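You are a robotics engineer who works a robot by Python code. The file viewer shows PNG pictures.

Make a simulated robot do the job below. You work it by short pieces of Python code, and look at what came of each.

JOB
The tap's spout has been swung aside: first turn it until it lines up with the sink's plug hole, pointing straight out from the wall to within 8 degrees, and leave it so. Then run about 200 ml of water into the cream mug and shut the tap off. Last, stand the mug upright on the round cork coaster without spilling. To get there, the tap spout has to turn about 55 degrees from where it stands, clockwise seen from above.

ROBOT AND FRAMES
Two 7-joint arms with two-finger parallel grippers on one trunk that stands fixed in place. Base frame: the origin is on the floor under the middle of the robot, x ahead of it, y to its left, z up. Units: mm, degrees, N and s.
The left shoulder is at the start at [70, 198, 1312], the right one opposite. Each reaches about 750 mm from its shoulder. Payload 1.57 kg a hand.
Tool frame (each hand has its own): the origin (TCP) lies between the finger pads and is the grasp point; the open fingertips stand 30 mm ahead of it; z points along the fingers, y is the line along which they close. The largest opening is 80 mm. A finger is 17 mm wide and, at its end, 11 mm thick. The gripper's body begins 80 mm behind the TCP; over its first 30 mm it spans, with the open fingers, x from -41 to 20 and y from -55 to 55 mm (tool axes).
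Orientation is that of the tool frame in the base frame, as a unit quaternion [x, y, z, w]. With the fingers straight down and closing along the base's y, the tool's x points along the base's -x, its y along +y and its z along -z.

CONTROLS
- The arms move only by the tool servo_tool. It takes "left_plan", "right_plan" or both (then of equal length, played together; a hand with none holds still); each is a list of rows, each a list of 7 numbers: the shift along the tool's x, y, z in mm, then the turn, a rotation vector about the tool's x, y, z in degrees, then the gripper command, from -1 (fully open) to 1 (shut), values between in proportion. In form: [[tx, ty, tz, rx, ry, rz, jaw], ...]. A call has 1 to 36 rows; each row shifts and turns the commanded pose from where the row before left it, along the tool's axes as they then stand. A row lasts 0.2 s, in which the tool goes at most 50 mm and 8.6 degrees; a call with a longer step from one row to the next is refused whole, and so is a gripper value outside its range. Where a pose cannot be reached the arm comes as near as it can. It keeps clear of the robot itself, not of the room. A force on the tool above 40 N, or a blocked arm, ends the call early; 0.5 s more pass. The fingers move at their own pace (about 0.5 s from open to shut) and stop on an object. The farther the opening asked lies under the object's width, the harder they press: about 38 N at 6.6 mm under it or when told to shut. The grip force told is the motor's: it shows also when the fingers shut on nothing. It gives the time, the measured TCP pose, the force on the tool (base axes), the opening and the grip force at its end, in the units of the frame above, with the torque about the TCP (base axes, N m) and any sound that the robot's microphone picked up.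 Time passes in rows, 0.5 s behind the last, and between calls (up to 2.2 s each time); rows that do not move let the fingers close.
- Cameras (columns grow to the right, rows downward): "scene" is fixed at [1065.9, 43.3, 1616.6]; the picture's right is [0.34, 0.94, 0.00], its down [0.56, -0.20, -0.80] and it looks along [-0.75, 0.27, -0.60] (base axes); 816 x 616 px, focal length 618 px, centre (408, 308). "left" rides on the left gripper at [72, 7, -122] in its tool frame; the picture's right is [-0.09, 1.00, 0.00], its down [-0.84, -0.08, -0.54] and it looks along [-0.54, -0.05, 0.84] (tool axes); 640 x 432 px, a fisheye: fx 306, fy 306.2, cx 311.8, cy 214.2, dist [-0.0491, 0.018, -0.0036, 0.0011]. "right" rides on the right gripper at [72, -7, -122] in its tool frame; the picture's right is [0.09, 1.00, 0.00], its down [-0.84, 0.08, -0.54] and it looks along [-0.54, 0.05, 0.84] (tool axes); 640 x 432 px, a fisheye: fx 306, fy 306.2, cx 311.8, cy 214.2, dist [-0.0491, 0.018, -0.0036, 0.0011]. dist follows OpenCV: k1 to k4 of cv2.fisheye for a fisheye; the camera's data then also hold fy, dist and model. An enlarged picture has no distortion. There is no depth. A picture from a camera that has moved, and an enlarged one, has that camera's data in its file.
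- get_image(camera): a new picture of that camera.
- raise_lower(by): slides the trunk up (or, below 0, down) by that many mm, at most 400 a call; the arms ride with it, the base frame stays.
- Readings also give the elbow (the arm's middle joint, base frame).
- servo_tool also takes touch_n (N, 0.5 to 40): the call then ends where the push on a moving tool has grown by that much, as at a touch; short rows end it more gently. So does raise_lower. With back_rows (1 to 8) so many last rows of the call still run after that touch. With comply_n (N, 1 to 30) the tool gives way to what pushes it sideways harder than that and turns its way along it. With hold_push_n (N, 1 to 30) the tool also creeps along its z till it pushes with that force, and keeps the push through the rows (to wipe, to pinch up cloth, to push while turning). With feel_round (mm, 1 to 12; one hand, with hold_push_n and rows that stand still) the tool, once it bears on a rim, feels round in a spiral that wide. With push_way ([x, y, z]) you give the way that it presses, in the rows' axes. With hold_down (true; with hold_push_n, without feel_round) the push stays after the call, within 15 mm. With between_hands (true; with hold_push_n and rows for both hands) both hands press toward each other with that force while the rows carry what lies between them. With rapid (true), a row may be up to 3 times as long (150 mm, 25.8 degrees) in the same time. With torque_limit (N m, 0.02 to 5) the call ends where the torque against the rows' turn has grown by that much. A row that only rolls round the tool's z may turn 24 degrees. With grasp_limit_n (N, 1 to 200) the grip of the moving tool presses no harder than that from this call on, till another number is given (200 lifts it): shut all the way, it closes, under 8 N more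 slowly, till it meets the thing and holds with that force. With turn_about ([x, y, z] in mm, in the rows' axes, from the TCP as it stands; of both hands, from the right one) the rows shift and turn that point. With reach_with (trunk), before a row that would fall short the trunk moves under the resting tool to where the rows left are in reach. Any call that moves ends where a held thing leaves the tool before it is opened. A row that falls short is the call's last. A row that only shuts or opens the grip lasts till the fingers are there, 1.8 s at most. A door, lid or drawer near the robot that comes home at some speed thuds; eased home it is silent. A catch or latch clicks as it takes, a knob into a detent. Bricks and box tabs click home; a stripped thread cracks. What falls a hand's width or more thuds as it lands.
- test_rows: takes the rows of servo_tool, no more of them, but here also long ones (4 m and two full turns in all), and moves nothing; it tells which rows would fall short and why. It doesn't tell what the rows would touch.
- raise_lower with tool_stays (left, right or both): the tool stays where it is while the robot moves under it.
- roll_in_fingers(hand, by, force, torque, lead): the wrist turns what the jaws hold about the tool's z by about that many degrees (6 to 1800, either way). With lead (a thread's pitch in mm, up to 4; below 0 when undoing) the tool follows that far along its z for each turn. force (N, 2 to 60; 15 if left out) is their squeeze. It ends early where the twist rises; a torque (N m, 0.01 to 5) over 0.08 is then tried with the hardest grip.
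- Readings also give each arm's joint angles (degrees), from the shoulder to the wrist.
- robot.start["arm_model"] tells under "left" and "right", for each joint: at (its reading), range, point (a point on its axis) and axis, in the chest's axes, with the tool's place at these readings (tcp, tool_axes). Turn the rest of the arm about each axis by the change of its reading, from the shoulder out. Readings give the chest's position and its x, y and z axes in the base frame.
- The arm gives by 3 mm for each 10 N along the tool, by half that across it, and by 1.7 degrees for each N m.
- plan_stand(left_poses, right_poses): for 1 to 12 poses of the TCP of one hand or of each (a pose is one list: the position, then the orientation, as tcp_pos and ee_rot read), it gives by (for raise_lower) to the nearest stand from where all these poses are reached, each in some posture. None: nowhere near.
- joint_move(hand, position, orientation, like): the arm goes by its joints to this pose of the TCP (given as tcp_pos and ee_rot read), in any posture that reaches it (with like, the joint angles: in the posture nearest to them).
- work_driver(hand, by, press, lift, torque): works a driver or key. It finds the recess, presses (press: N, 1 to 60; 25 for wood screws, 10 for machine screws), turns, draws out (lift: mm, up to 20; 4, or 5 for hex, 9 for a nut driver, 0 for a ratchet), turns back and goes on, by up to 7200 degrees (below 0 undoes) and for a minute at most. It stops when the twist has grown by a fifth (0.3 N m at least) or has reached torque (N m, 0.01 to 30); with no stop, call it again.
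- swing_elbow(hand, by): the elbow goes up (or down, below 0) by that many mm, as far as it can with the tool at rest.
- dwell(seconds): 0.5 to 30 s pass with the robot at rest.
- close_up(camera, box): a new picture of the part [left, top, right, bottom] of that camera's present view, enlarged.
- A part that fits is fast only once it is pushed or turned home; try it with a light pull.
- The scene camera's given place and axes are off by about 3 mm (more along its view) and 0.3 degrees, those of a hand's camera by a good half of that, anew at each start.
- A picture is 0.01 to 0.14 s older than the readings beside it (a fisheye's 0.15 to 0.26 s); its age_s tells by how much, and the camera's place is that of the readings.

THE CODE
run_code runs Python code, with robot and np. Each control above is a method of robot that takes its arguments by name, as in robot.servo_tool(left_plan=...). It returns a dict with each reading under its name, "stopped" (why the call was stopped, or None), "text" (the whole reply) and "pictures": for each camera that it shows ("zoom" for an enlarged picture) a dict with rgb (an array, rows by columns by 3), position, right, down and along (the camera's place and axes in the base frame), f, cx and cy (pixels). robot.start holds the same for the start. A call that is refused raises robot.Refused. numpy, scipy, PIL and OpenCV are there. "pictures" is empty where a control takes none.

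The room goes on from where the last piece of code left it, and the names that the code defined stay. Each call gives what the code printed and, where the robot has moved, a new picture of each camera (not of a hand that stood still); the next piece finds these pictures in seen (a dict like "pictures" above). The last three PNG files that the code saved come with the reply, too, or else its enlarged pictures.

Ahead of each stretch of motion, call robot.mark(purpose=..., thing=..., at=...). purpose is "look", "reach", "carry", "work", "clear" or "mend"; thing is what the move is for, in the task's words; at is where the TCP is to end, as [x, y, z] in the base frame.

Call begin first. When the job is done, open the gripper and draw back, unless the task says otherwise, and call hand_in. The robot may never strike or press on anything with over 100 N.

Request:
begin()

```text
The code runs in /workdir/runs/start0.
time_s: 0.0
left_tcp_pos: [77.5, 536.8, 1324.5]
left_ee_rot: [-0.001, 1.0, -0.001, -0.001]
left_ft_force: [0.1, -0.6, -0.5]
left_torque: [0.0, -0.02, 0.02]
left_opening: 80.0
left_grasp_force: 0.1
left_joint angles: [133.0, 15.7, 53.2, 104.9, 44.5, 96.4, 42.8]
left_elbow: [229.0, 284.6, 1480.7]
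right_tcp_pos: [329.3, 25.4, 1287.1]
right_ee_rot: [0.0, 1.0, -0.001, -0.001]
right_ft_force: [0.9, 0.3, -0.7]
right_torque: [0.01, 0.0, -0.02]
right_opening: 80.0
right_grasp_force: 0.1
right_joint angles: [116.4, 20.5, -75.1, 111.6, 122.5, -101.6, 97.7]
right_elbow: [286.9, -262.2, 1430.2]
trunk travel left (down, up): [-885.0, 55.0]
chest position: [1.9, 1.6, 1311.4]
chest axes: [[1.0, 0.0, -0.0017], [0.0, 1.0, -0.0012], [0.0017, 0.0012, 1.0]]
at 0 s; pictures: scene, right, left
```

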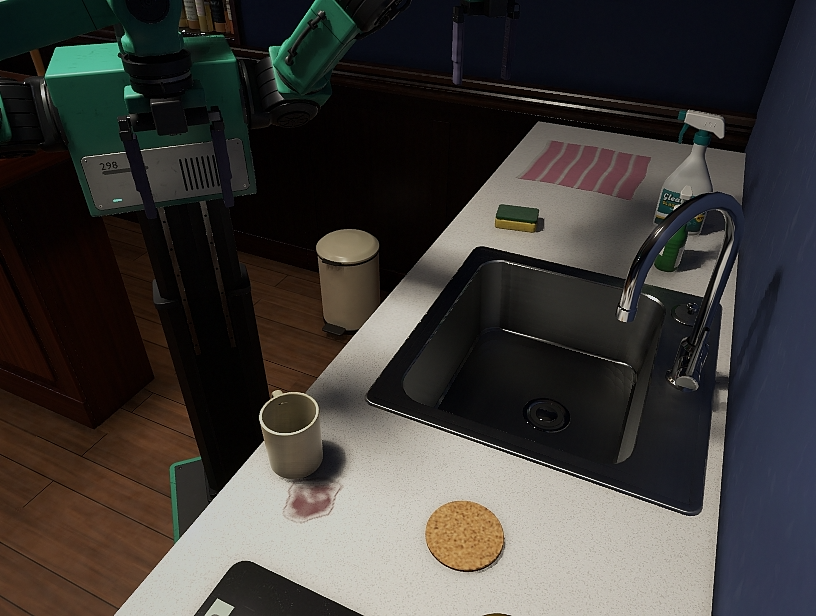

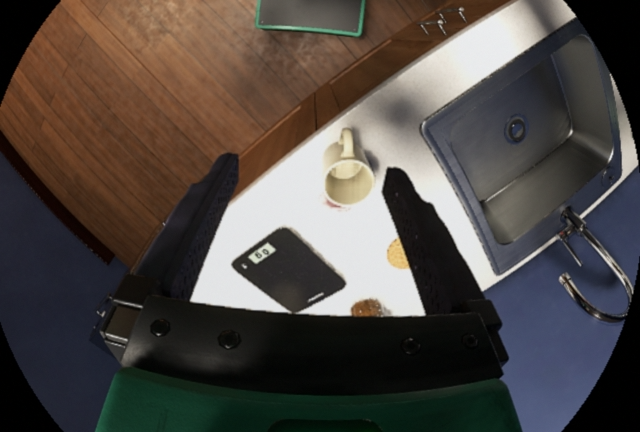

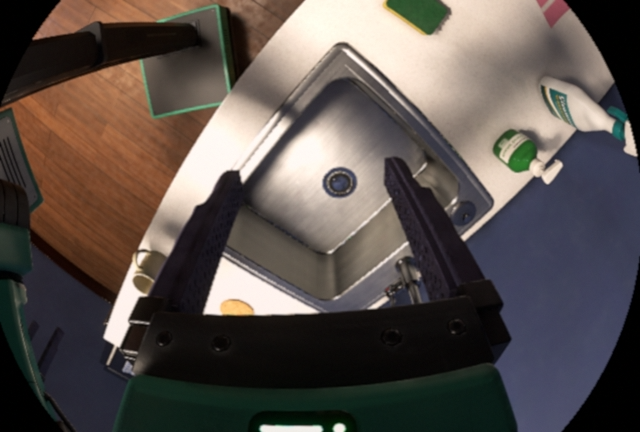

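```python
import numpy as np, cv2
from PIL import Image
print(robot.start.keys())
for k,v in robot.start['pictures'].items():
    print(k,{a:(b if a!='rgb' else b.shape) for a,b in v.items()})
print(robot.start['arm_model'])
S0=robot.start['pictures']
z1=robot.close_up(camera='scene',box=[590,170,790,410])['pictures']['zoom']
z2=robot.close_up(camera='right',box=[520,180,640,340])['pictures']['zoom']
z3=robot.close_up(camera='left',box=[360,220,460,320])['pictures']['zoom']
print({a:(b if a!='rgb' else b.shape) for a,b in z1.items()})
print({a:(b if a!='rgb' else b.shape) for a,b in z2.items()})
```

```text
dict_keys(['stopped', 'text', 'time_s', 'left_tcp_pos', 'left_ee_rot', 'left_ft_force', 'left_torque', 'left_opening', 'left_grasp_force', 'left_joint angles', 'left_elbow', 'right_tcp_pos', 'right_ee_rot', 'right_ft_force', 'right_torque', 'right_opening', 'right_grasp_force', 'right_joint angles', 'right_elbow', 'trunk travel left (down, up)', 'chest position', 'chest axes', 'pictures', 'arm_model'])
scene {'position': array([1065.9,   43.3, 1616.6]), 'right': array([0.3408, 0.9401, 0.    ]), 'down': array([ 0.5615, -0.2035, -0.8021]), 'along': array([-0.754 ,  0.2733, -0.5972]), 'f': 617.5, 'cx': 408.0, 'cy': 308.0, 'age_s': 0.113, 'rgb': (616, 816, 3)}
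right {'position': array([ 257.5,   18.4, 1409.5]), 'right': array([-9.100e-02,  9.959e-01, -5.000e-04]), 'down': array([0.8372, 0.0767, 0.5415]), 'along': array([ 0.5393,  0.0488, -0.8407]), 'f': 306.0, 'cx': 311.8, 'cy': 214.2, 'fy': 306.2, 'dist': array([-0.0491,  0.018 , -0.0036,  0.0011]), 'model': 'fisheye', 'age_s': 0.202, 'rgb': (432, 640, 3)}
left {'position': array([   6.3,  542.5, 1447. ]), 'right': array([ 9.250e-02,  9.957e-01, -4.000e-04]), 'down': array([ 0.8367, -0.0775,  0.5422]), 'along': array([ 0.5399, -0.0505, -0.8402]), 'f': 306.0, 'cx': 311.8, 'cy': 214.2, 'fy': 306.2, 'dist': array([-0.0491,  0.018 , -0.0036,  0.0011]), 'model': 'fisheye', 'age_s': 0.153, 'rgb': (432, 640, 3)}
{'left': {'at': [133.01, 15.69, 53.19, 104.9, 44.51, 96.42, 42.8], 'range': [[-66.0, 170.0], [-23.0, 147.0], [-147.0, 147.0], [2.0, 144.0], [-164.0, 164.0], [-115.0, 115.0], [-172.0, 172.0]], 'point': [[67.8, 131.9, 0.6], [67.8, 196.7, 0.7], [120.4, 216.9, 50.0], [227.6, 285.5, 173.2], [175.9, 359.9, 203.1], [73.5, 532.9, 224.9], [73.6, 533.0, 169.9]], 'axis': [[0.0, -1.0, -0.0012], [-0.6834, -0.0009, 0.7301], [-0.7029, -0.2696, -0.6583], [-0.4288, -0.5777, 0.6945], [0.7292, -0.6752, -0.1115], [-0.6797, -0.7335, -0.003], [-0.0023, -0.002, 1.0]], 'slides': [False, False, False, False, False, False, False], 'tcp': [74.0, 533.3, 14.9], 'tool_axes': [[-1.0, 0.0003, -0.0023], [0.0003, 1.0, 0.002], [0.0023, 0.002, -1.0]]}, 'right': {'at': [116.37, 20.55, -75.13, 111.58, 122.49, -101.58, 97.74], 'range': [[-66.0, 170.0], [-23.0, 147.0], [-147.0, 147.0], [2.0, 144.0], [-164.0, 164.0], [-115.0, 115.0], [-172.0, 172.0]], 'point': [[67.8, -135.2, 0.3], [67.8, -200.0, 0.2], [130.6, -226.3, 31.4], [282.4, -262.7, 115.0], [294.0, -174.0, 148.1], [325.2, 21.9, 187.3], [325.4, 22.0, 132.3]],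 'axis': [[0.0, -1.0, -0.0012], [0.4457, 0.0011, -0.8952], [0.8382, -0.3515, 0.417], [-0.5114, -0.2412, 0.8248], [-0.1322, 0.9704, 0.2019], [0.9909, 0.1345, 0.0025], [0.0023, 0.0015, -1.0]], 'slides': [False, False, False, False, False, False, False], 'tcp': [325.7, 22.3, -22.7], 'tool_axes': [[-1.0, 0.0002, -0.0023], [0.0002, 1.0, 0.0015], [0.0023, 0.0015, -1.0]]}}
{'position': array([1065.9,   43.3, 1616.6]), 'right': array([0.3408, 0.9401, 0.    ]), 'down': array([ 0.5615, -0.2035, -0.8021]), 'along': array([-0.754 ,  0.2733, -0.5972]), 'f': 1584.9, 'cx': -231.2, 'cy': 354.2, 'age_s': 0.113, 'rgb': (616, 816, 3)}
{'position': array([ 257.5,   18.4, 1409.5]), 'right': array([-9.100e-02,  9.959e-01, -5.000e-04]), 'down': array([0.8372, 0.0767, 0.5415]), 'along': array([ 0.5393,  0.0488, -0.8407]), 'f': 149.2, 'cx': 319.8, 'cy': 319.8, 'age_s': 0.202, 'rgb': (640, 640, 3)}
at 0 s; pictures: 002_zoom.png, 003_zoom.png, 004_zoom.png
```

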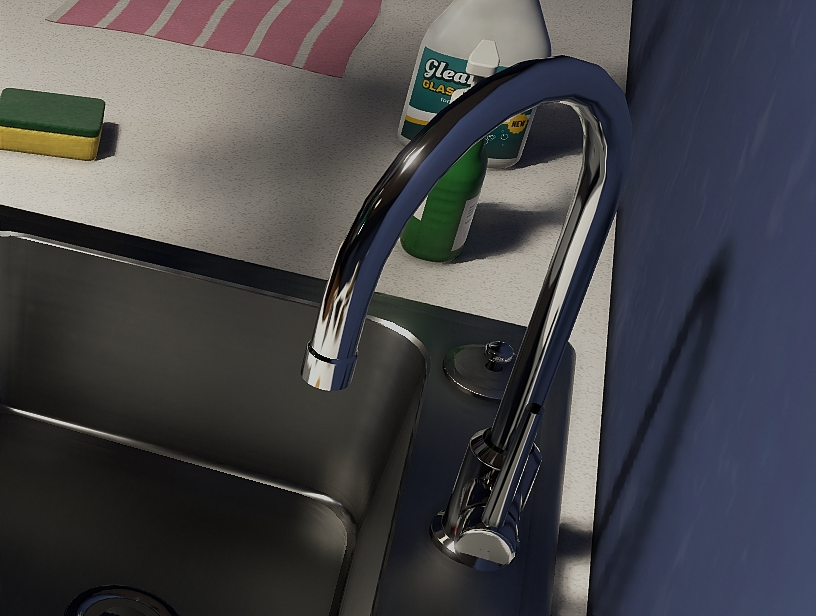

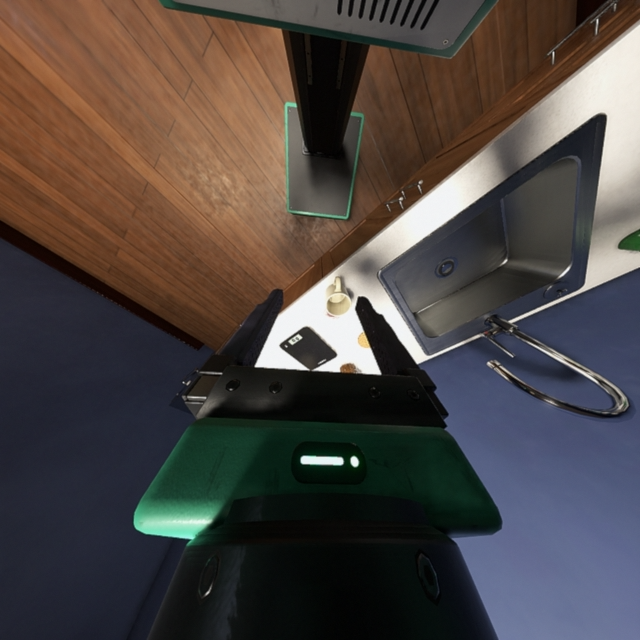

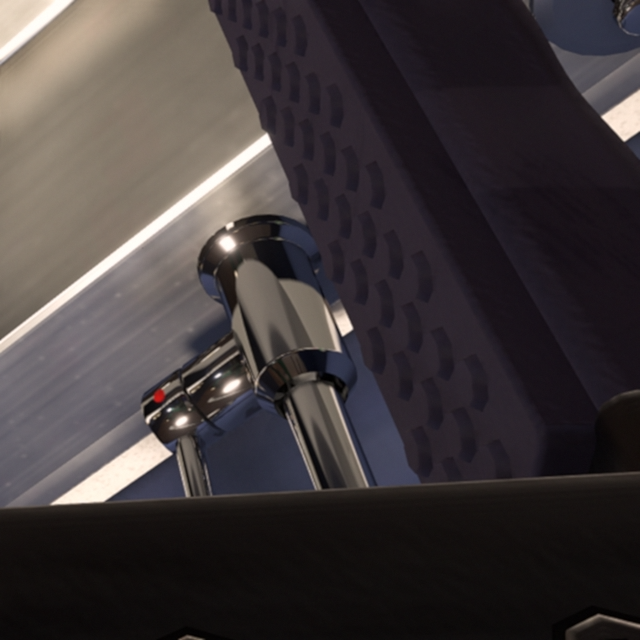

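```python
Z={}
Z['s_tap']=z1; Z['r_wide']=z2; Z['l_tap']=z3
Z['s_lever']=robot.close_up(camera='scene',box=[640,300,760,400])['pictures']['zoom']
Z['r_tap']=robot.close_up(camera='right',box=[545,195,600,275])['pictures']['zoom']
Z['s_mug']=robot.close_up(camera='scene',box=[230,375,360,495])['pictures']['zoom']
for k in Z: print(k,{a:(b if a!='rgb' else b.shape) for a,b in Z[k].items()})
```

```text
s_tap {'position': array([1065.9,   43.3, 1616.6]), 'right': array([0.3408, 0.9401, 0.    ]), 'down': array([ 0.5615, -0.2035, -0.8021]), 'along': array([-0.754 ,  0.2733, -0.5972]), 'f': 1584.9, 'cx': -231.2, 'cy': 354.2, 'age_s': 0.113, 'rgb': (616, 816, 3)}
r_wide {'position': array([ 257.5,   18.4, 1409.5]), 'right': array([-9.100e-02,  9.959e-01, -5.000e-04]), 'down': array([0.8372, 0.0767, 0.5415]), 'along': array([ 0.5393,  0.0488, -0.8407]), 'f': 149.2, 'cx': 319.8, 'cy': 319.8, 'age_s': 0.202, 'rgb': (640, 640, 3)}
l_tap {'position': array([   6.3,  542.5, 1447. ]), 'right': array([ 9.250e-02,  9.957e-01, -4.000e-04]), 'down': array([ 0.8367, -0.0775,  0.5422]), 'along': array([ 0.5399, -0.0505, -0.8402]), 'f': 1588.1, 'cx': -252.8, 'cy': -14.0, 'age_s': 0.153, 'rgb': (640, 640, 3)}
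s_lever {'position': array([1065.9,   43.3, 1616.6]), 'right': array([0.3408, 0.9401, 0.    ]), 'down': array([ 0.5615, -0.2035, -0.8021]), 'along': array([-0.754 ,  0.2733, -0.5972]), 'f': 3803.7, 'cx': -1390.7, 'cy': 49.3, 'age_s': 0.113, 'rgb': (616, 816, 3)}
r_tap {'position': array([ 257.5,   18.4, 1409.5]), 'right': array([-9.100e-02,  9.959e-01, -5.000e-04]), 'down': array([0.8372, 0.0767, 0.5415]), 'along': array([ 0.5393,  0.0488, -0.8407]), 'f': 1238.1, 'cx': -1229.3, 'cy': 183.8, 'age_s': 0.202, 'rgb': (640, 640, 3)}
s_mug {'position': array([1065.9,   43.3, 1616.6]), 'right': array([0.3408, 0.9401, 0.    ]), 'down': array([ 0.5615, -0.2035, -0.8021]), 'along': array([-0.754 ,  0.2733, -0.5972]), 'f': 3169.8, 'cx': 988.1, 'cy': -343.9, 'age_s': 0.113, 'rgb': (616, 816, 3)}
at 0 s; pictures: 005_zoom.png, 006_zoom.png, 007_zoom.png
```

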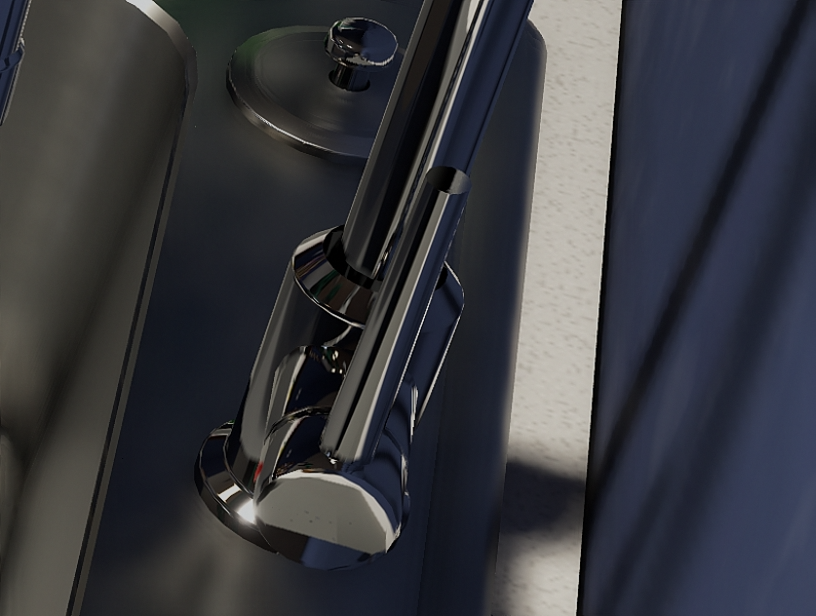

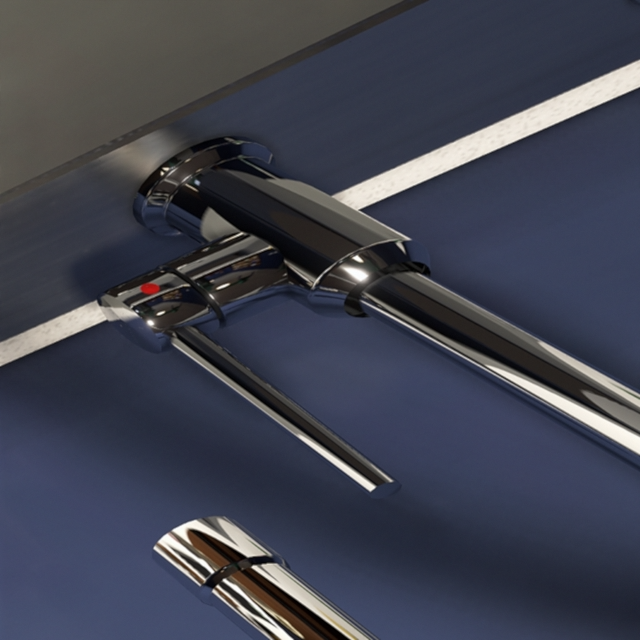

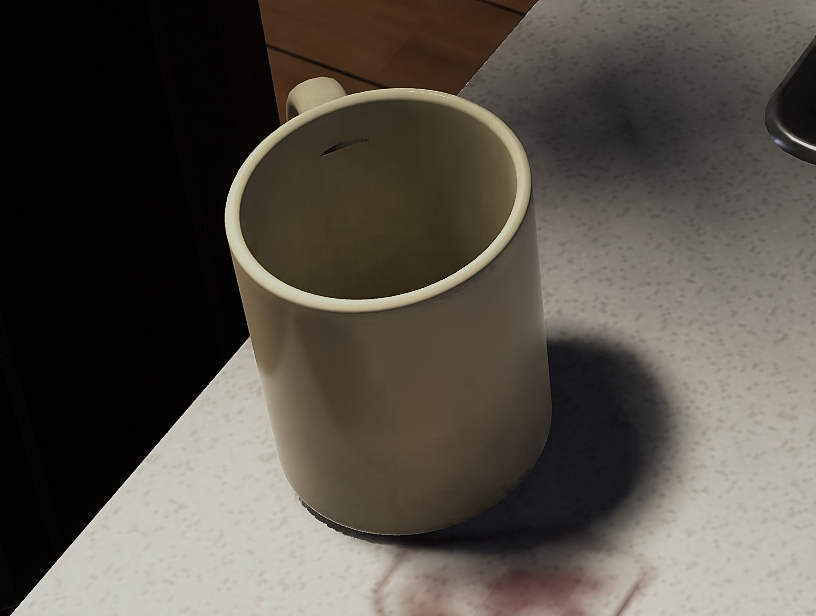

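```python
from scipy.spatial.transform import Rotation as R
from scipy.optimize import least_squares
np.set_printoptions(precision=1,suppress=True)
def ray(c,u,v):
    if c.get('model')=='fisheye':
        K=np.array([[c['f'],0,c['cx']],[0,c['fy'],c['cy']],[0,0,1]])
        xd=(u-c['cx'])/c['f']; yd=(v-c['cy'])/c['fy']; td=np.hypot(xd,yd); k=c['dist']; t=td
        for _ in range(20):
            t=td/(1+k[0]*t**2+k[1]*t**4+k[2]*t**6+k[3]*t**8)
        s=np.sin(t)/max(td,1e-9)
        d=c['right']*xd*s+c['down']*yd*s+c['along']*np.cos(t)
    else:
        d=c['right']*(u-c['cx'])/c['f']+c['down']*(v-c['cy'])/c['f']+c['along']
    return np.array(c['position'],float),d/np.linalg.norm(d)
def proj(c,P):
    P=np.atleast_2d(np.array(P,float))-c['position']
    x=P@c['right'];y=P@c['down'];z=P@c['along']
    if c.get('model')=='fisheye':
        r=np.hypot(x,y);t=np.arctan2(r,z);k=c['dist'];td=t*(1+k[0]*t**2+k[1]*t**4+k[2]*t**6+k[3]*t**8)
        return np.stack([c['cx']+c['f']*td*x/np.maximum(r,1e-9),c['cy']+c['fy']*td*y/np.maximum(r,1e-9)],1)
    return np.stack([c['cx']+c['f']*x/z,c['cy']+c['f']*y/z],1)
def tri(*obs):
    A=np.zeros((3,3));b=np.zeros(3);rs=[]
    for c,u,v in obs:
        o,d=ray(c,u,v);M=np.eye(3)-np.outer(d,d);A+=M;b+=M@o;rs.append((o,M))
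    P=np.linalg.solve(A,b)
    return P,[round(float(np.linalg.norm(M@(P-o))),1) for o,M in rs]
def onz(c,u,v,z):
    o,d=ray(c,u,v);return o+d*(z-o[2])/d[2]
Z['r_mug']=robot.close_up(camera='right',box=[300,118,400,218])['pictures']['zoom']
Z['l_sink']=robot.close_up(camera='left',box=[290,135,390,235])['pictures']['zoom']
Z['s_sink']=robot.close_up(camera='scene',box=[410,380,630,580])['pictures']['zoom']
print('lever top',tri((Z['s_lever'],448,180),(Z['r_tap'],385,490)))
print('red',tri((Z['s_lever'],260,469),(Z['r_tap'],150,289),(Z['l_tap'],159,396)))
print('nozzle',tri((Z['s_tap'],325,378),(Z['r_tap'],187,538)))
```

```text
lever top (array([ 562.2,  680.5, 1065.5]), [1.0, 1.0])
red (array([545.2, 672.9, 962. ]), [1.0, 1.5, 1.0])
nozzle (array([ 548.4,  539.6, 1113.3]), [0.4, 0.4])
at 0 s; pictures: 008_zoom.png, 009_zoom.png, 010_zoom.png
```

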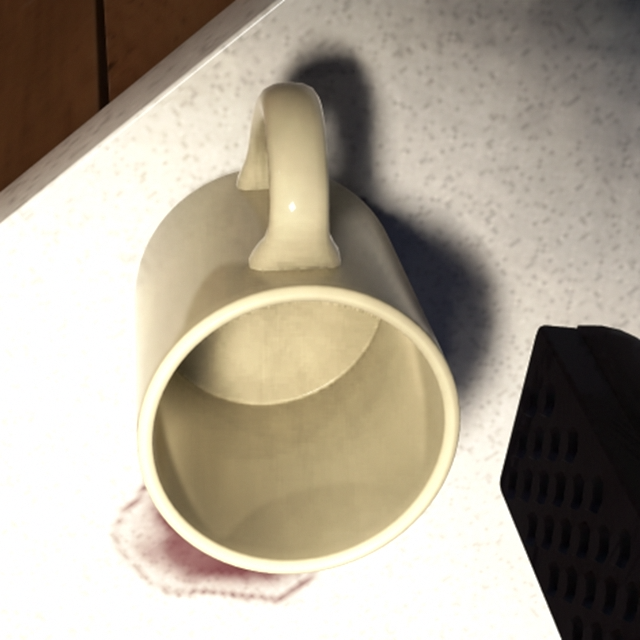

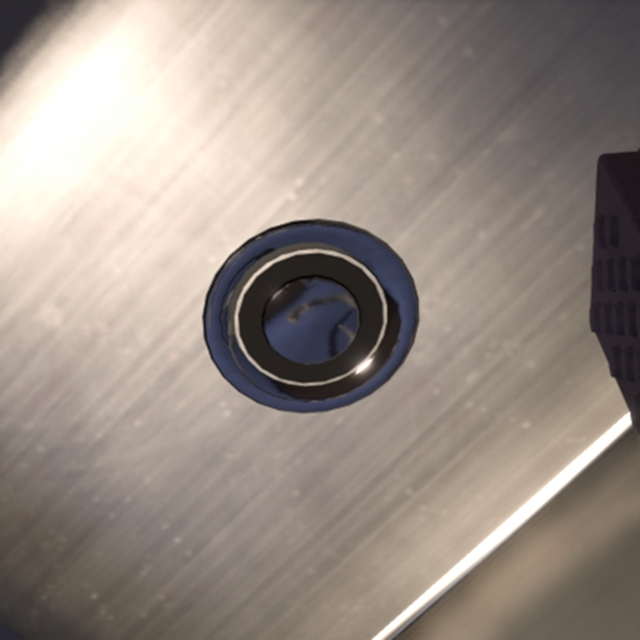

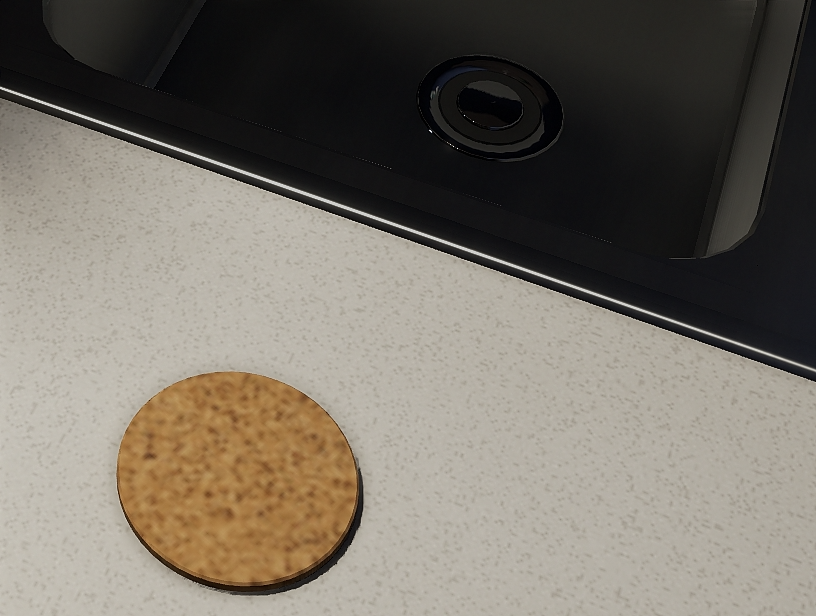

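```python
print('drain',tri((Z['s_sink'],490,107),(Z['l_sink'],311,315),(S0['right'],515,129)))
def fitcircle(obs,x0,fixz=None):
    def res(p):
        out=[]
        z=p[2] if fixz is None else fixz
        for c,pts in obs:
            for u,v in pts:
                q=onz(c,u,v,z);out.append(np.hypot(q[0]-p[0],q[1]-p[1])-p[3])
        return out
    r=least_squares(res,x0);return r.x,np.round(r.fun,1)
rim_s=[(225,217),(531,180),(405,88),(355,312),(270,134),(480,107),(480,272),(255,277)]
rim_r=[(137,447),(460,415),(305,286),(295,573),(190,324),(420,330),(415,520),(185,534)]
print(fitcircle([(Z['s_mug'],rim_s),(Z['r_mug'],rim_r)],[470,100,1000,40]))
# sink corners
print('sink front right',tri((S0['scene'],367,400),(S0['right'],421,125),(Z['r_wide'],378,272)))
print('sink back right',tri((S0['scene'],697,514),(S0['right'],498,274),(Z['r_wide'],429,355)))
print('sink front left',tri((S0['scene'],479,247),(S0['left'],342,42),(Z['r_wide'],604,115)))
print('sink back left',tri((S0['scene'],720,303),(S0['left'],495,208)))
Z['r_coast']=robot.close_up(camera='right',box=[345,215,445,315])['pictures']['zoom']
Z['l_mug']=robot.close_up(camera='left',box=[120,235,185,300])['pictures']['zoom']
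Z['r_sp']=robot.close_up(camera='right',box=[550,250,630,330])['pictures']['zoom']
for k in ['r_coast','l_mug','r_sp']: print(k,Z[k]['f'],Z[k]['cx'],Z[k]['cy'])
```

```text
drain (array([370.8, 581.2, 734.1]), [0.9, 2.6, 2.9])
(array([ 460. ,   92.3, 1002.4,   40. ]), array([ 0.4, -0.6,  0.1,  0.3,  0.3, -0.5,  0. , -0.1, -0.3,  0.7, -0.4,
        0.4,  0.5, -0.2,  0.4, -0.9]))
sink front right (array([375.8, 223.8, 903.3]), [0.8, 0.7, 0.9])
sink back right (array([729.9, 576.7, 904.9]), [1.9, 1.3, 3.1])
sink front left (array([ 12. , 593.6, 910.5]), [2.6, 0.9, 2.8])
sink back left (array([368. , 939.7, 915.3]), [3.9, 3.9])
r_coast 1669.6 -182.2 6.6
l_mug 1967.7 1514.6 -90.3
r_sp 321.7 -50.0 -50.0
at 0 s; pictures: 011_zoom.png, 012_zoom.png, 013_zoom.png
```

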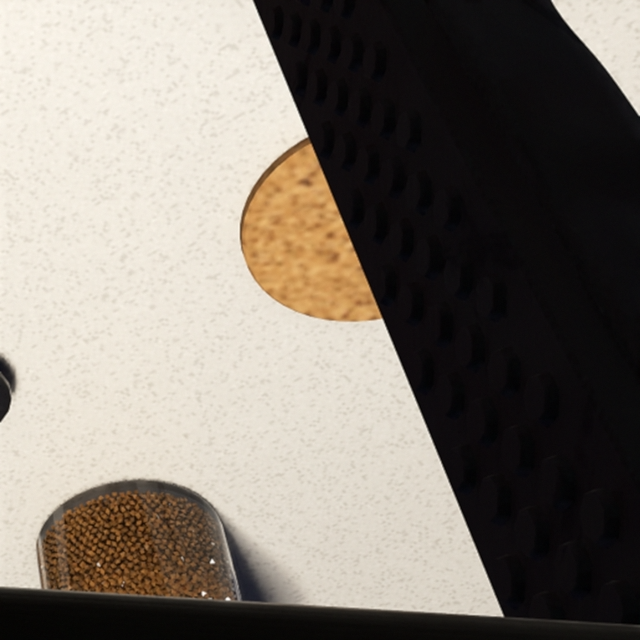

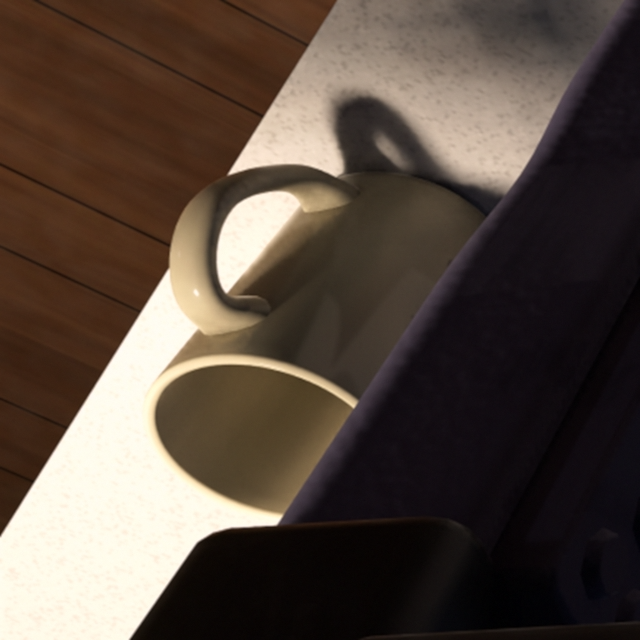

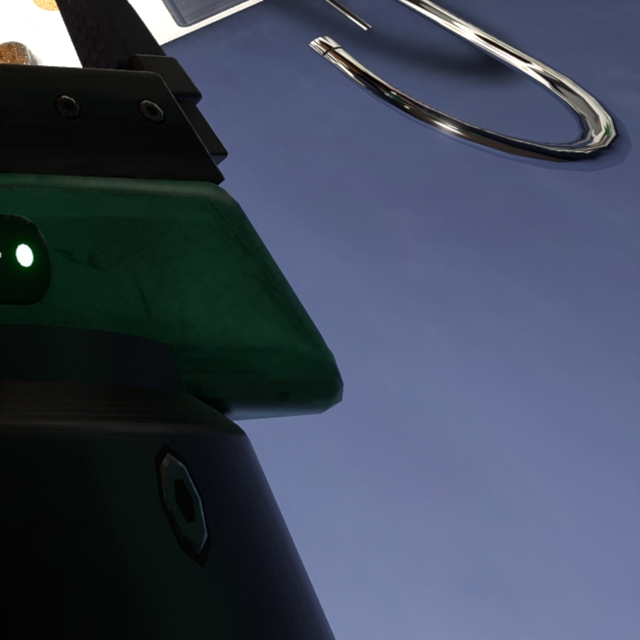

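```python
print('base',tri((Z['s_lever'],292,485),(Z['r_tap'],205,190),(Z['l_tap'],259,264)))
print('collar',tri((Z['s_lever'],385,258),(Z['r_tap'],385,290),(Z['l_tap'],309,398)))
# riser axis: centre points
def vaxis(obs):
    A=[];b=[]
    for c,u,v in obs:
        o,d=ray(c,u,v);n=np.array([-d[1],d[0]]);n/=np.linalg.norm(n);A.append(n);b.append(n@o[:2])
    p=np.linalg.lstsq(np.array(A),np.array(b),rcond=None)[0];return p,np.array(A)@p-b
print('riser',vaxis([(Z['s_lever'],478,5),(Z['s_lever'],430,130),(Z['s_tap'],585,250),(Z['r_tap'],638,430),(Z['r_tap'],500,353),(Z['l_tap'],344,485),(Z['l_tap'],315,410)]))
Z['s_cap']=robot.close_up(camera='scene',box=[664,360,712,396])['pictures']['zoom']
Z['s_noz']=robot.close_up(camera='scene',box=[595,240,705,330])['pictures']['zoom']
Z['r_sp2']=robot.close_up(camera='right',box=[552,262,600,322])['pictures']['zoom']
for k in ['s_cap','s_noz','r_sp2']: print(k,Z[k]['f'],Z[k]['cx'],Z[k]['cy'])
co_s=[(117,470),(358,485),(230,372),(250,586),(150,398),(320,408),(330,553),(155,548)]
co_r=[(243,235),(350,320),(265,290),(300,312),(262,180),(300,148)]
print('coaster',fitcircle([(Z['s_sink'],co_s),(Z['r_coast'],co_r)],[640,260,905,48]))
for nm,c,pts in [('wall s',S0['scene'],[(745,153),(714,612)]),('wall sz',Z['s_tap'],[(632,2),(590,612)]),('wall r',Z['r_tap'],[(0,367),(638,88)]),('front s',S0['scene'],[(537,123),(118,612)]),('sinkedge',Z['s_sink'],[(0,88),(815,371)])]:
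    a,b=[onz(c,u,v,902) for u,v in pts];d=b-a;print(nm,a,b,np.degrees(np.arctan2(d[1],d[0])))
```

```text
base (array([515.8, 724.6, 915.3]), [2.6, 1.7, 1.2])
collar (array([516.4, 725.3, 993.8]), [1.2, 1.7, 1.1])
riser (array([516.4, 726.5]), array([ 0.1, -0.5,  3.2, -1.7, -1.7,  1.6,  1.5]))
s_cap 9879.8 -4072.0 -812.0
s_noz 4226.3 -1248.4 465.4
r_sp2 1165.6 -1229.1 -151.7
coaster (array([656.5, 268.9, 912.6,  49.7]), array([ 0.4,  0.1, -0.2,  0.5,  0.8, -0.7,  0.2, -0.5, -1. ,  0.3, -0.4,
        0.2,  0.3, -0. ]))
wall s [-213.9 1555.   902. ] [843.6 503.6 902. ] -44.8378307739347
wall sz [-116.4 1459.9  902. ] [588.5 757.5 902. ] -44.89533978553189
wall r [639.5 717.9 902. ] [451.3 906.  902. ] 135.01913040951467
front s [-638.1 1105.8  902. ] [ 606.6 -150.   902. ] -45.25532990360548
sinkedge [404.3 248.5 902. ] [691.2 533.9 902. ] 44.84926639468936
at 0 s; pictures: 014_zoom.png, 015_zoom.png, 016_zoom.png
```

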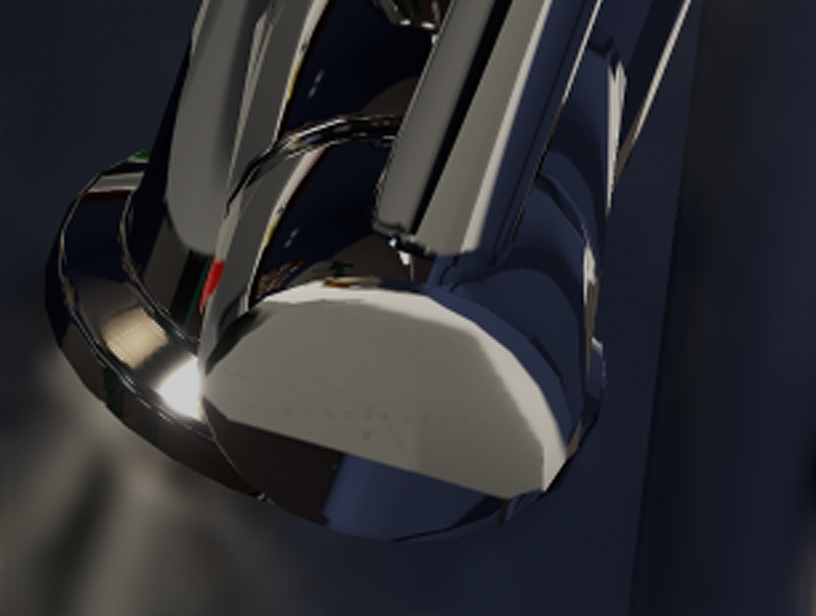

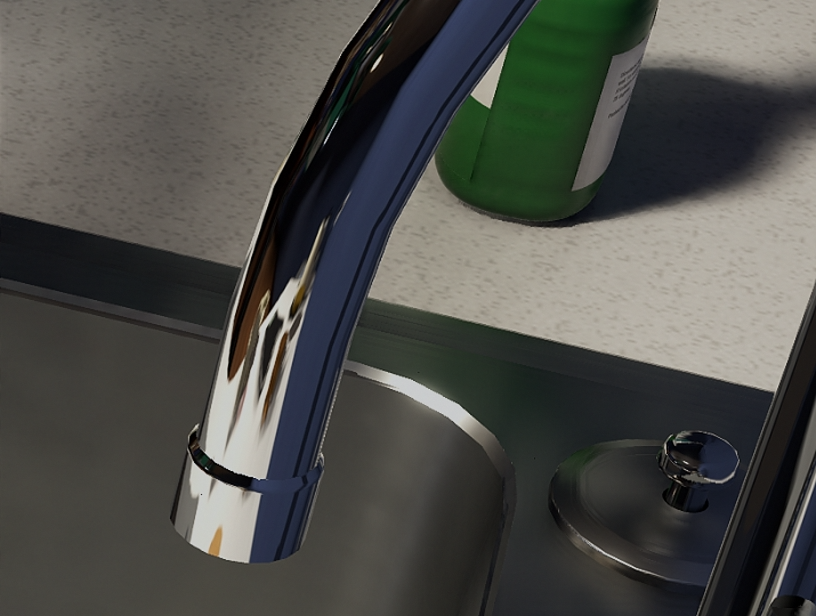

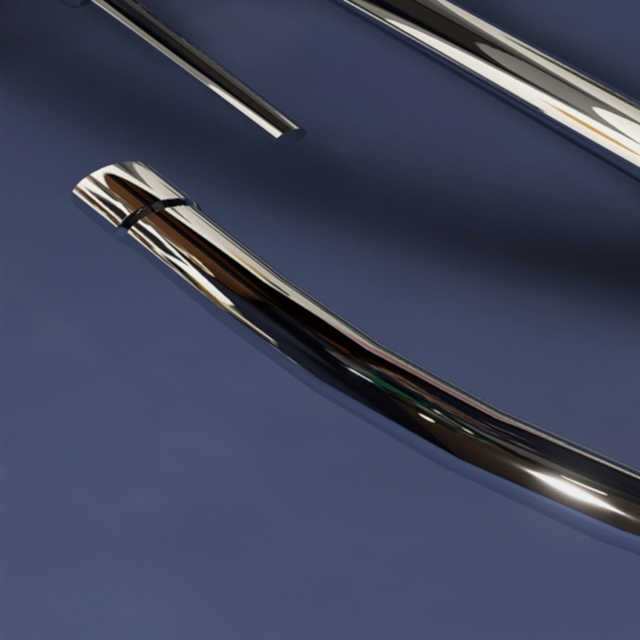

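```python
AX=np.array([516.4,725.8,0])
def onplane(c,u,v,P0,az,off=0):
    e=np.array([np.cos(np.radians(az)),np.sin(np.radians(az)),0]);n=np.array([-e[1],e[0],0])
    o,d=ray(c,u,v);s=((P0-o)@n+off)/(d@n);q=o+s*d
    return np.array([(q-P0)@e,q[2]])
print('nozzle end',tri((Z['s_noz'],238,524),(Z['r_sp2'],108,182)))
print('nozzle collar',tri((Z['s_noz'],256,450),(Z['r_sp2'],157,219)))
for p in [(238,524),(256,450),(283,350),(310,265),(335,200),(405,70)]: print('s',onplane(Z['s_noz'],*p,AX,-80.2))
for p in [(420,165),(480,108),(560,78),(605,110),(603,190),(585,250)]: print('s',onplane(Z['s_tap'],*p,AX,-80.2))
for p in [(108,182),(157,219),(250,295),(350,373),(470,435),(600,490)]: print('r',onplane(Z['r_sp2'],*p,AX,-80.2))
print('tube dia',125/4226*np.dot(np.array([548,540,1140])-S0['scene']['position'],S0['scene']['along']))
print('lever dia',44/3804*np.dot(np.array([562,680,1060])-S0['scene']['position'],S0['scene']['along']))
print('lever foot',tri((Z['s_cap'],422,228),(Z['r_tap'],183,333),(Z['l_tap'],186,437)))
print('cap end',tri((Z['s_cap'],385,415),(Z['r_tap'],132,322),(Z['l_tap'],153,425)))
rim_l=[(145,410),(230,354),(320,373),(180,473),(240,505),(165,370)]
print(fitcircle([(Z['s_mug'],rim_s),(Z['r_mug'],rim_r),(Z['l_mug'],rim_l)],[470,100,1000,40]))
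print('inner',fitcircle([(Z['s_mug'],[(239,215),(517,182),(403,99),(356,299)]),(Z['r_mug'],[(152,446),(445,417),(305,301),(296,559)])],[470,100,1000,40]))
print('drain',fitcircle([(Z['l_sink'],[(203,320),(419,312),(315,219),(310,412)])],[370,580,734,40],734))
M0=np.array([460,92.3,0])
print('handle top root',tri((Z['r_mug'],295,268),(Z['l_mug'],235,325)))
print('handle top outer',tri((Z['r_mug'],295,130),(Z['l_mug'],185,235),(Z['s_mug'],308,85)))
print('mug vaxis',vaxis([(Z['s_mug'],416,440),(Z['s_mug'],378,200),(Z['r_mug'],270,262),(Z['r_mug'],298,430)]))
for z in [900,903,906,909]: print(z,[np.hypot(*(onz(Z['s_mug'],u,v,z)-M0)[:2]).round(1) for u,v in [(400,535),(330,519),(480,515)]])
```

```text
nozzle end (array([ 548. ,  540.5, 1113.9]), [0.3, 0.3])
nozzle collar (array([ 547.3,  540.7, 1131.3]), [0.3, 0.3])
s [ 188.7 1114.1]
s [ 189.2 1132.3]
s [ 189.  1155.8]
s [ 187.7 1174.7]
s [ 185.5 1188.5]
s [ 175.5 1213.6]
s [ 160.5 1232.1]
s [ 127.  1254.1]
s [  69.9 1255.9]
s [  21.3 1225.3]
s [  -3.6 1169.7]
s [  -7.5 1129.3]
r [ 187.2 1113.7]
r [ 186.1 1130.7]
r [ 186.4 1162.1]
r [ 185.3 1190.6]
r [ 173.7 1211.3]
r [ 158.3 1228.3]
tube dia 23.98456667061051
lever dia 10.2522339957939
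lever foot (array([557.2, 682.5, 976.3]), [1.2, 1.7, 1.0])
cap end (array([564.5, 674.1, 962.3]), [2.9, 3.9, 3.4])
(array([ 459.9,   92.8, 1001.6,   39.8]), array([ 1.2, -0.9,  0.9,  0.2,  1.4, -0.2, -0.5,  0.4,  0.5,  0.5, -0.6,
        1.2,  0.7, -0.5,  0.7,  0.1, -1.3, -0.9,  0.3, -0.8, -1.7, -0.7]))
inner (array([ 460.1,   92.3, 1002.6,   36.1]), array([ 0.6, -0.4, -0.3, -0.1, -0.3,  0.9, -0.3, -0.1]))
drain (array([375. , 582.5, 641. ,  45.9]), array([ 0.,  0., -0., -0.]))
handle top root (array([423.3,  88.2, 985.6]), [0.4, 0.4])
handle top outer (array([389.8,  83.5, 980.4]), [0.6, 0.9, 0.9])
mug vaxis (array([452.3,  91.8]), array([-0.2,  0.2, -1.4,  1.4]))
900 [np.float64(30.0), np.float64(32.9), np.float64(30.2)]
903 [np.float64(32.2), np.float64(34.2), np.float64(32.4)]
906 [np.float64(34.6), np.float64(35.7), np.float64(34.6)]
909 [np.float64(36.9), np.float64(37.2), np.float64(36.9)]
at 0 s; pictures: none, as the robot has not moved
```

```python
def rectify(c,P0,e1,e2,r1,r2,s=6):
    a=np.arange(r1[0],r1[1],1/s);b=np.arange(r2[1],r2[0],-1/s)
    A,B=np.meshgrid(a,b);P=P0+A[...,None]*e1+B[...,None]*e2
    uv=proj(c,P.reshape(-1,3)).reshape(A.shape+(2,)).astype(np.float32)
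    im=cv2.remap(np.ascontiguousarray(c['rgb']),uv[...,0],uv[...,1],cv2.INTER_CUBIC)
    return im
def grid(im,r1,r2,s=6,step=10):
    im=im.copy();ov=im.copy()
    for x in range(int(np.ceil(r1[0]/step))*step,int(r1[1]),step):
        X=int((x-r1[0])*s);cv2.line(ov,(X,0),(X,im.shape[0]),(0,160,255),1);cv2.putText(im,str(x),(X+2,12),0,0.4,(255,0,0),1);cv2.putText(ov,str(x),(X+2,12),0,0.4,(255,0,0),1)
    for y in range(int(np.ceil(r2[0]/step))*step,int(r2[1]),step):
        Y=int((r2[1]-y)*s);cv2.line(ov,(0,Y),(im.shape[1],Y),(0,160,255),1);cv2.putText(im,str(y),(2,Y-2),0,0.4,(255,0,0),1);cv2.putText(ov,str(y),(2,Y-2),0,0.4,(255,0,0),1)
    return cv2.addWeighted(im,0.6,ov,0.4,0)
def ez(az): return np.array([np.cos(np.radians(az)),np.sin(np.radians(az)),0])
UP=np.array([0,0,1.])
im=grid(rectify(Z['l_mug'],M0,ez(187.3),UP,(0,100),(895,1015)),(0,100),(895,1015))
im2=grid(rectify(Z['r_mug'],M0+UP*982,ez(187.3),ez(277.3),(0,100),(-60,60)),(0,100),(-60,60))
Image.fromarray(np.hstack([im,im2])).save('h.png')
```

```text
at 0 s; pictures: h.png
```

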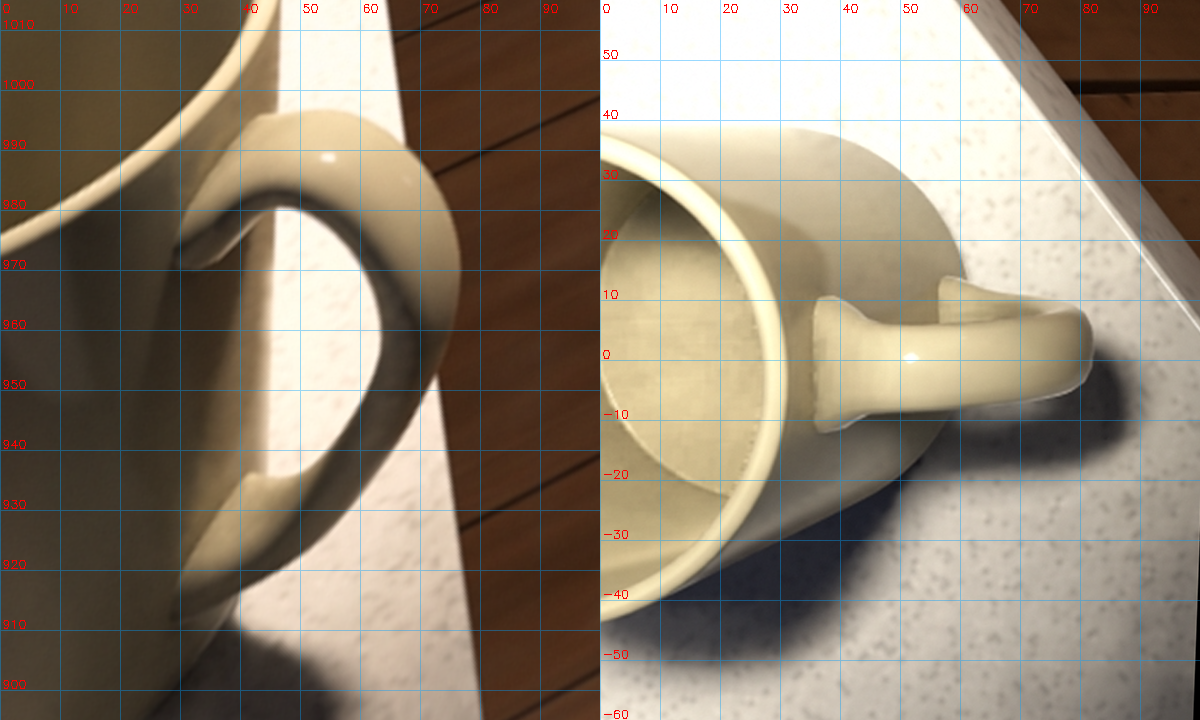

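```python
from scipy.spatial.transform import Slerp
from scipy.special import comb
ST=dict(robot.start)
def upd(r,show=True):
    ST.update({k:v for k,v in r.items() if k!='pictures'})
    if show: print('t',r.get('time_s'),'stopped',r['stopped'],'pos',r['left_tcp_pos'],'azp',azp(pose()[1]),'F',r['left_ft_force'],'T',[float(x) for x in r['left_torque']],'open',r['left_opening'],'gf',r['left_grasp_force'],'q',r['left_joint angles'],'elbow',r['left_elbow'],'chest',r.get('chest position'))
    return r
def pose(h='left'): return np.array(ST[h+'_tcp_pos'],float),R.from_quat(ST[h+'_ee_rot'])
def ori(az,pitch):
    h=ez(az);p=np.radians(pitch);z=h*np.cos(p)-UP*np.sin(p);x=h*np.sin(p)+UP*np.cos(p)
    return R.from_matrix(np.stack([x,np.cross(z,x),z],1))
def azp(Q):
    m=Q.as_matrix();z=m[:,2];return np.array([np.degrees(np.arctan2(z[1],z[0])),np.degrees(np.arcsin(-z[2])),np.degrees(np.arcsin(m[2,1]))])
def zax(Q): return Q.as_matrix()[:,2]
def jaw(mm): return float(np.clip(1-mm/40,-1,1))
def torows(poses,jaws,start=None):
    p,Q=start or pose();rows=[]
    if np.isscalar(jaws): jaws=[jaws]*len(poses)
    for (p2,Q2),j in zip(poses,jaws):
        rows.append([*map(float,Q.inv().apply(p2-p)),*map(float,(Q.inv()*Q2).as_rotvec(degrees=True)),float(j)]);p,Q=p2,Q2
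    return rows
def bez(pts,s):
    n=len(pts)-1;return sum(comb(n,i)*s**i*(1-s)**(n-i)*np.array(p,float) for i,p in enumerate(pts))
def timed(f,v=42,w=7.5,ramp=3):
    ss=np.linspace(0,1,301);P=[f(s) for s in ss]
    c=np.r_[0,np.cumsum([max(np.linalg.norm(b[0]-a[0])/v,np.degrees((a[1].inv()*b[1]).magnitude())/w,1e-6) for a,b in zip(P,P[1:])])]
    n=int(np.ceil(c[-1]+ramp))
    sp=np.array([min(1,(i+.5)/ramp,(n-i-.5)/ramp) for i in range(n)]);cc=np.cumsum(sp)/sp.sum()*c[-1]
    return [f(float(np.interp(x,c,ss))) for x in cc]
def curve(pts,Q0,Q1,r0=0,r1=1):
    sl=Slerp([0,1],R.concatenate([Q0,Q1]))
    return lambda s:(bez(pts,s),sl(float(np.clip((s-r0)/(r1-r0),0,1))))
def mx(rows):
    a=np.array(rows);return len(a),np.linalg.norm(a[:,:3],axis=1).max().round(1),np.linalg.norm(a[:,3:6],axis=1).max().round(1)
def about(p,Q,c,axis,deg):
    r=R.from_rotvec(np.array(axis)*np.radians(deg));return c+r.apply(p-c),r*Q
Gs=np.array([547.8,540.5,1158.]);Qs=ori(75,25)
pre=Gs-75*zax(Qs)
p0,Q0=pose()
path1=timed(curve([p0,[300,470,1290],pre-90*zax(Qs),pre],Q0,Qs,0,.95))
rows1=torows(path1,list(np.linspace(-1,jaw(56),len(path1))));print(mx(rows1))
print(robot.test_rows(left_plan=rows1)['text'])
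# whole coarse plan
Ge,Qe=about(Gs,Qs,AX,UP,-54.8)
Qm=ori(7.3,60);Gm=M0+69*ez(187.3)+UP*959
MS=np.array([377,587,0.]);Qk=ori(45,60);Gk=MS-69*ez(45)+UP*786
co=[path1[len(path1)//2],path1[-1],(Gs,Qs),about(Gs,Qs,AX,UP,-27),(Ge,Qe),(Ge-60*zax(Qe),Qe),(np.array([380,300,1080.]),ori(12,45)),(Gm-70*zax(Qm),Qm),(Gm,Qm),(Gm+UP*40,Qm),(np.array([330,450,1000.]),Qk),(Gk,Qk)]
print(robot.test_rows(left_plan=torows(co,0))['text'])
Gl=np.array([561.5,680.8,1048]);Ql=ori(63,20)
print(robot.plan_stand(left_poses=[[*Gl,*Ql.as_quat()],[*Gk,*Qk.as_quat()]])['text'])
N=ez(45.1);Sd=ez(-44.9)
for p in [(402,385),(420,404),(615,464),(636,445),(667,310),(655,295),(500,260),(477,268)]:
    q=onz(S0['scene'],*p,910)-AX;print(p,round(q@N),round(q@Sd))
```

```text
(20, np.float64(39.4), np.float64(7.1))
every row is in reach
left hand would fall short: row 1, 2, 3, 4, 5, 6, 7, 8, 9, 10, 11, 12 (row 1: the arm would meet the other arm; short by 149.0 mm and 29.0 degrees; another posture of the arm reaches the last pose; with reach_with the robot looks for a place from which the rows are in reach)
by: -200.0
(402, 385) -416 207
(420, 404) -371 234
(615, 464) -70 225
(636, 445) -48 176
(667, 310) -46 -192
(655, 295) -73 -234
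(500, 260) -390 -228
(477, 268) -424 -178
at 0 s; pictures: scene
```

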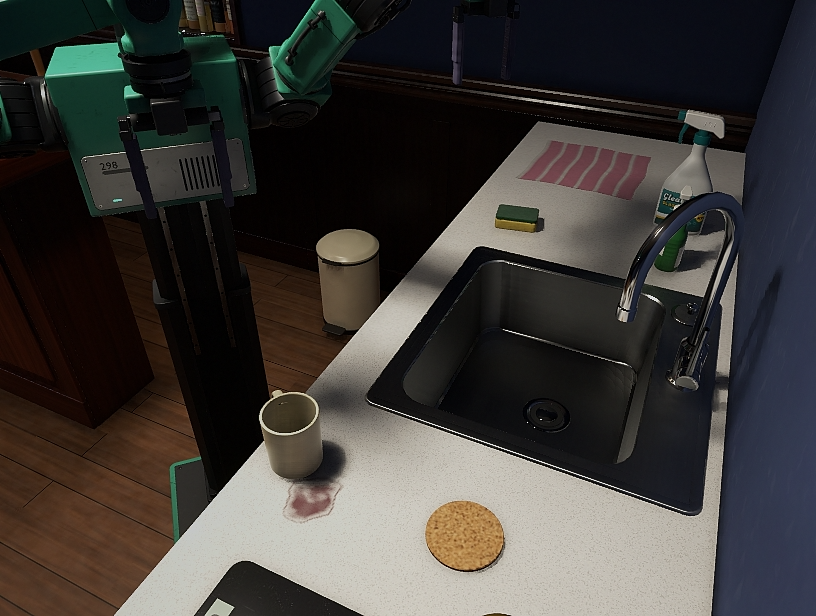

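```python
for k in range(3,len(co)+1):
    print(k,robot.test_rows(left_plan=torows(path1+co[2:k],0))['text'])
print(robot.test_rows(left_plan=torows(co[:2],0))['text'])
for p,Q in path1[::2]: print(p,azp(Q),p-210*zax(Q))
print(robot.plan_stand(left_poses=[[*Gl,*Ql.as_quat()]])['text'])
print(robot.plan_stand(left_poses=[[*Gk,*Qk.as_quat()]])['text'])
print(robot.plan_stand(left_poses=[[*Gm,*Qm.as_quat()]])['text'])
```

```text
3 left hand would fall short: row 7, 8, 9, 10, 11, 12, 13, 14, 15, 16, 17, 18, 19, 20, 21 (row 7: the arm would meet the other arm; short by 15.0 mm and 3.0 degrees; another posture of the arm reaches the last pose; with reach_with the robot looks for a place from which the rows are in reach)
4 left hand would fall short: row 7, 8, 9, 10, 11, 12, 13, 14, 15, 16, 17, 18, 19, 20, 21, 22 (row 7: the arm would meet the other arm; short by 15.0 mm and 3.0 degrees; another posture of the arm reaches the last pose; with reach_with the robot looks for a place from which the rows are in reach)
5 left hand would fall short: row 7, 8, 9, 10, 11, 12, 13, 14, 15, 16, 17, 18, 19, 20, 21, 22, 23 (row 7: the arm would meet the other arm; short by 15.0 mm and 3.0 degrees; another posture of the arm reaches the last pose; with reach_with the robot looks for a place from which the rows are in reach)
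6 left hand would fall short: row 7, 8, 9, 10, 11, 12, 13, 14, 15, 16, 17, 18, 19, 20, 21, 22, 23, 24 (row 7: the arm would meet the other arm; short by 15.0 mm and 3.0 degrees; another posture of the arm reaches the last pose; with reach_with the robot looks for a place from which the rows are in reach)
7 left hand would fall short: row 7, 8, 9, 10, 11, 12, 13, 14, 15, 16, 17, 18, 19, 20, 21, 22, 23, 24, 25 (row 7: the arm would meet the other arm; short by 15.0 mm and 3.0 degrees; another posture of the arm reaches the last pose; with reach_with the robot looks for a place from which the rows are in reach)
8 left hand would fall short: row 7, 8, 9, 10, 11, 12, 13, 14, 15, 16, 17, 18, 19, 20, 21, 22, 23, 24, 25, 26 (row 7: the arm would meet the other arm; short by 15.0 mm and 3.0 degrees; another posture of the arm reaches the last pose; with reach_with the robot looks for a place from which the rows are in reach)
9 left hand would fall short: row 7, 8, 9, 10, 11, 12, 13, 14, 15, 16, 17, 18, 19, 20, 21, 22, 23, 24, 25, 26, 27 (row 7: the arm would meet the other arm; short by 15.0 mm and 3.0 degrees; another posture of the arm reaches the last pose; with reach_with the robot looks for a place from which the rows are in reach)
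10 left hand would fall short: row 7, 8, 9, 10, 11, 12, 13, 14, 15, 16, 17, 18, 19, 20, 21, 22, 23, 24, 25, 26, 27, 28 (row 7: the arm would meet the other arm; short by 15.0 mm and 3.0 degrees; another posture of the arm reaches the last pose; with reach_with the robot looks for a place from which the rows are in reach)
11 left hand would fall short: row 7, 8, 9, 10, 11, 12, 13, 14, 15, 16, 17, 18, 19, 20, 21, 22, 23, 24, 25, 26, 27, 28, 29 (row 7: the arm would meet the other arm; short by 15.0 mm and 3.0 degrees; another posture of the arm reaches the last pose; with reach_with the robot looks for a place from which the rows are in reach)
12 left hand would fall short: row 7, 8, 9, 10, 11, 12, 13, 14, 15, 16, 17, 18, 19, 20, 21, 22, 23, 24, 25, 26, 27, 28, 29, 30 (row 7: the arm would meet the other arm; short by 15.0 mm and 3.0 degrees; another posture of the arm reaches the last pose; with reach_with the robot looks for a place from which the rows are in reach)
left hand would fall short: row 1, 2 (row 1: the arm would meet the other arm; short by 149.0 mm and 29.0 degrees; another posture of the arm reaches the last pose; with reach_with the robot looks for a place from which the rows are in reach)
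[  83.8  534.9 1323.5] [139.7  89.3   0.5] [  85.8  533.2 1533.5]
[ 133.9  519.7 1315.1] [124.7  83.4   4.8] [ 147.6  499.9 1523.7]
[ 207.4  497.3 1301. ] [118.3  74.6  10.3] [ 233.9  448.2 1503.4]
[ 277.2  476.9 1285.5] [112.4  65.9  14.2] [ 309.9  397.6 1477.2]
[ 341.7  459.8 1269.1] [106.4  57.5  16.1] [ 373.6  351.4 1446.2]
[ 399.3  447.4 1252.3] [100.2  49.4  15.9] [ 423.5  312.9 1411.7]
[ 448.5  441.3 1235.6] [93.7 41.7 13.7] [ 458.5  284.9 1375.4]
[ 487.7  442.7 1219.3] [86.8 34.7  9.6] [ 478.1  270.3 1338.7]
[ 515.4  453.2 1203.9] [79.5 28.3  3.9] [ 481.7  271.5 1303.6]
[ 528.3  469.2 1192.6] [75. 25.  0.] [ 479.   285.4 1281.3]
by: -200.0
by: -100.0
by: 0.0
at 0 s; pictures: scene
```

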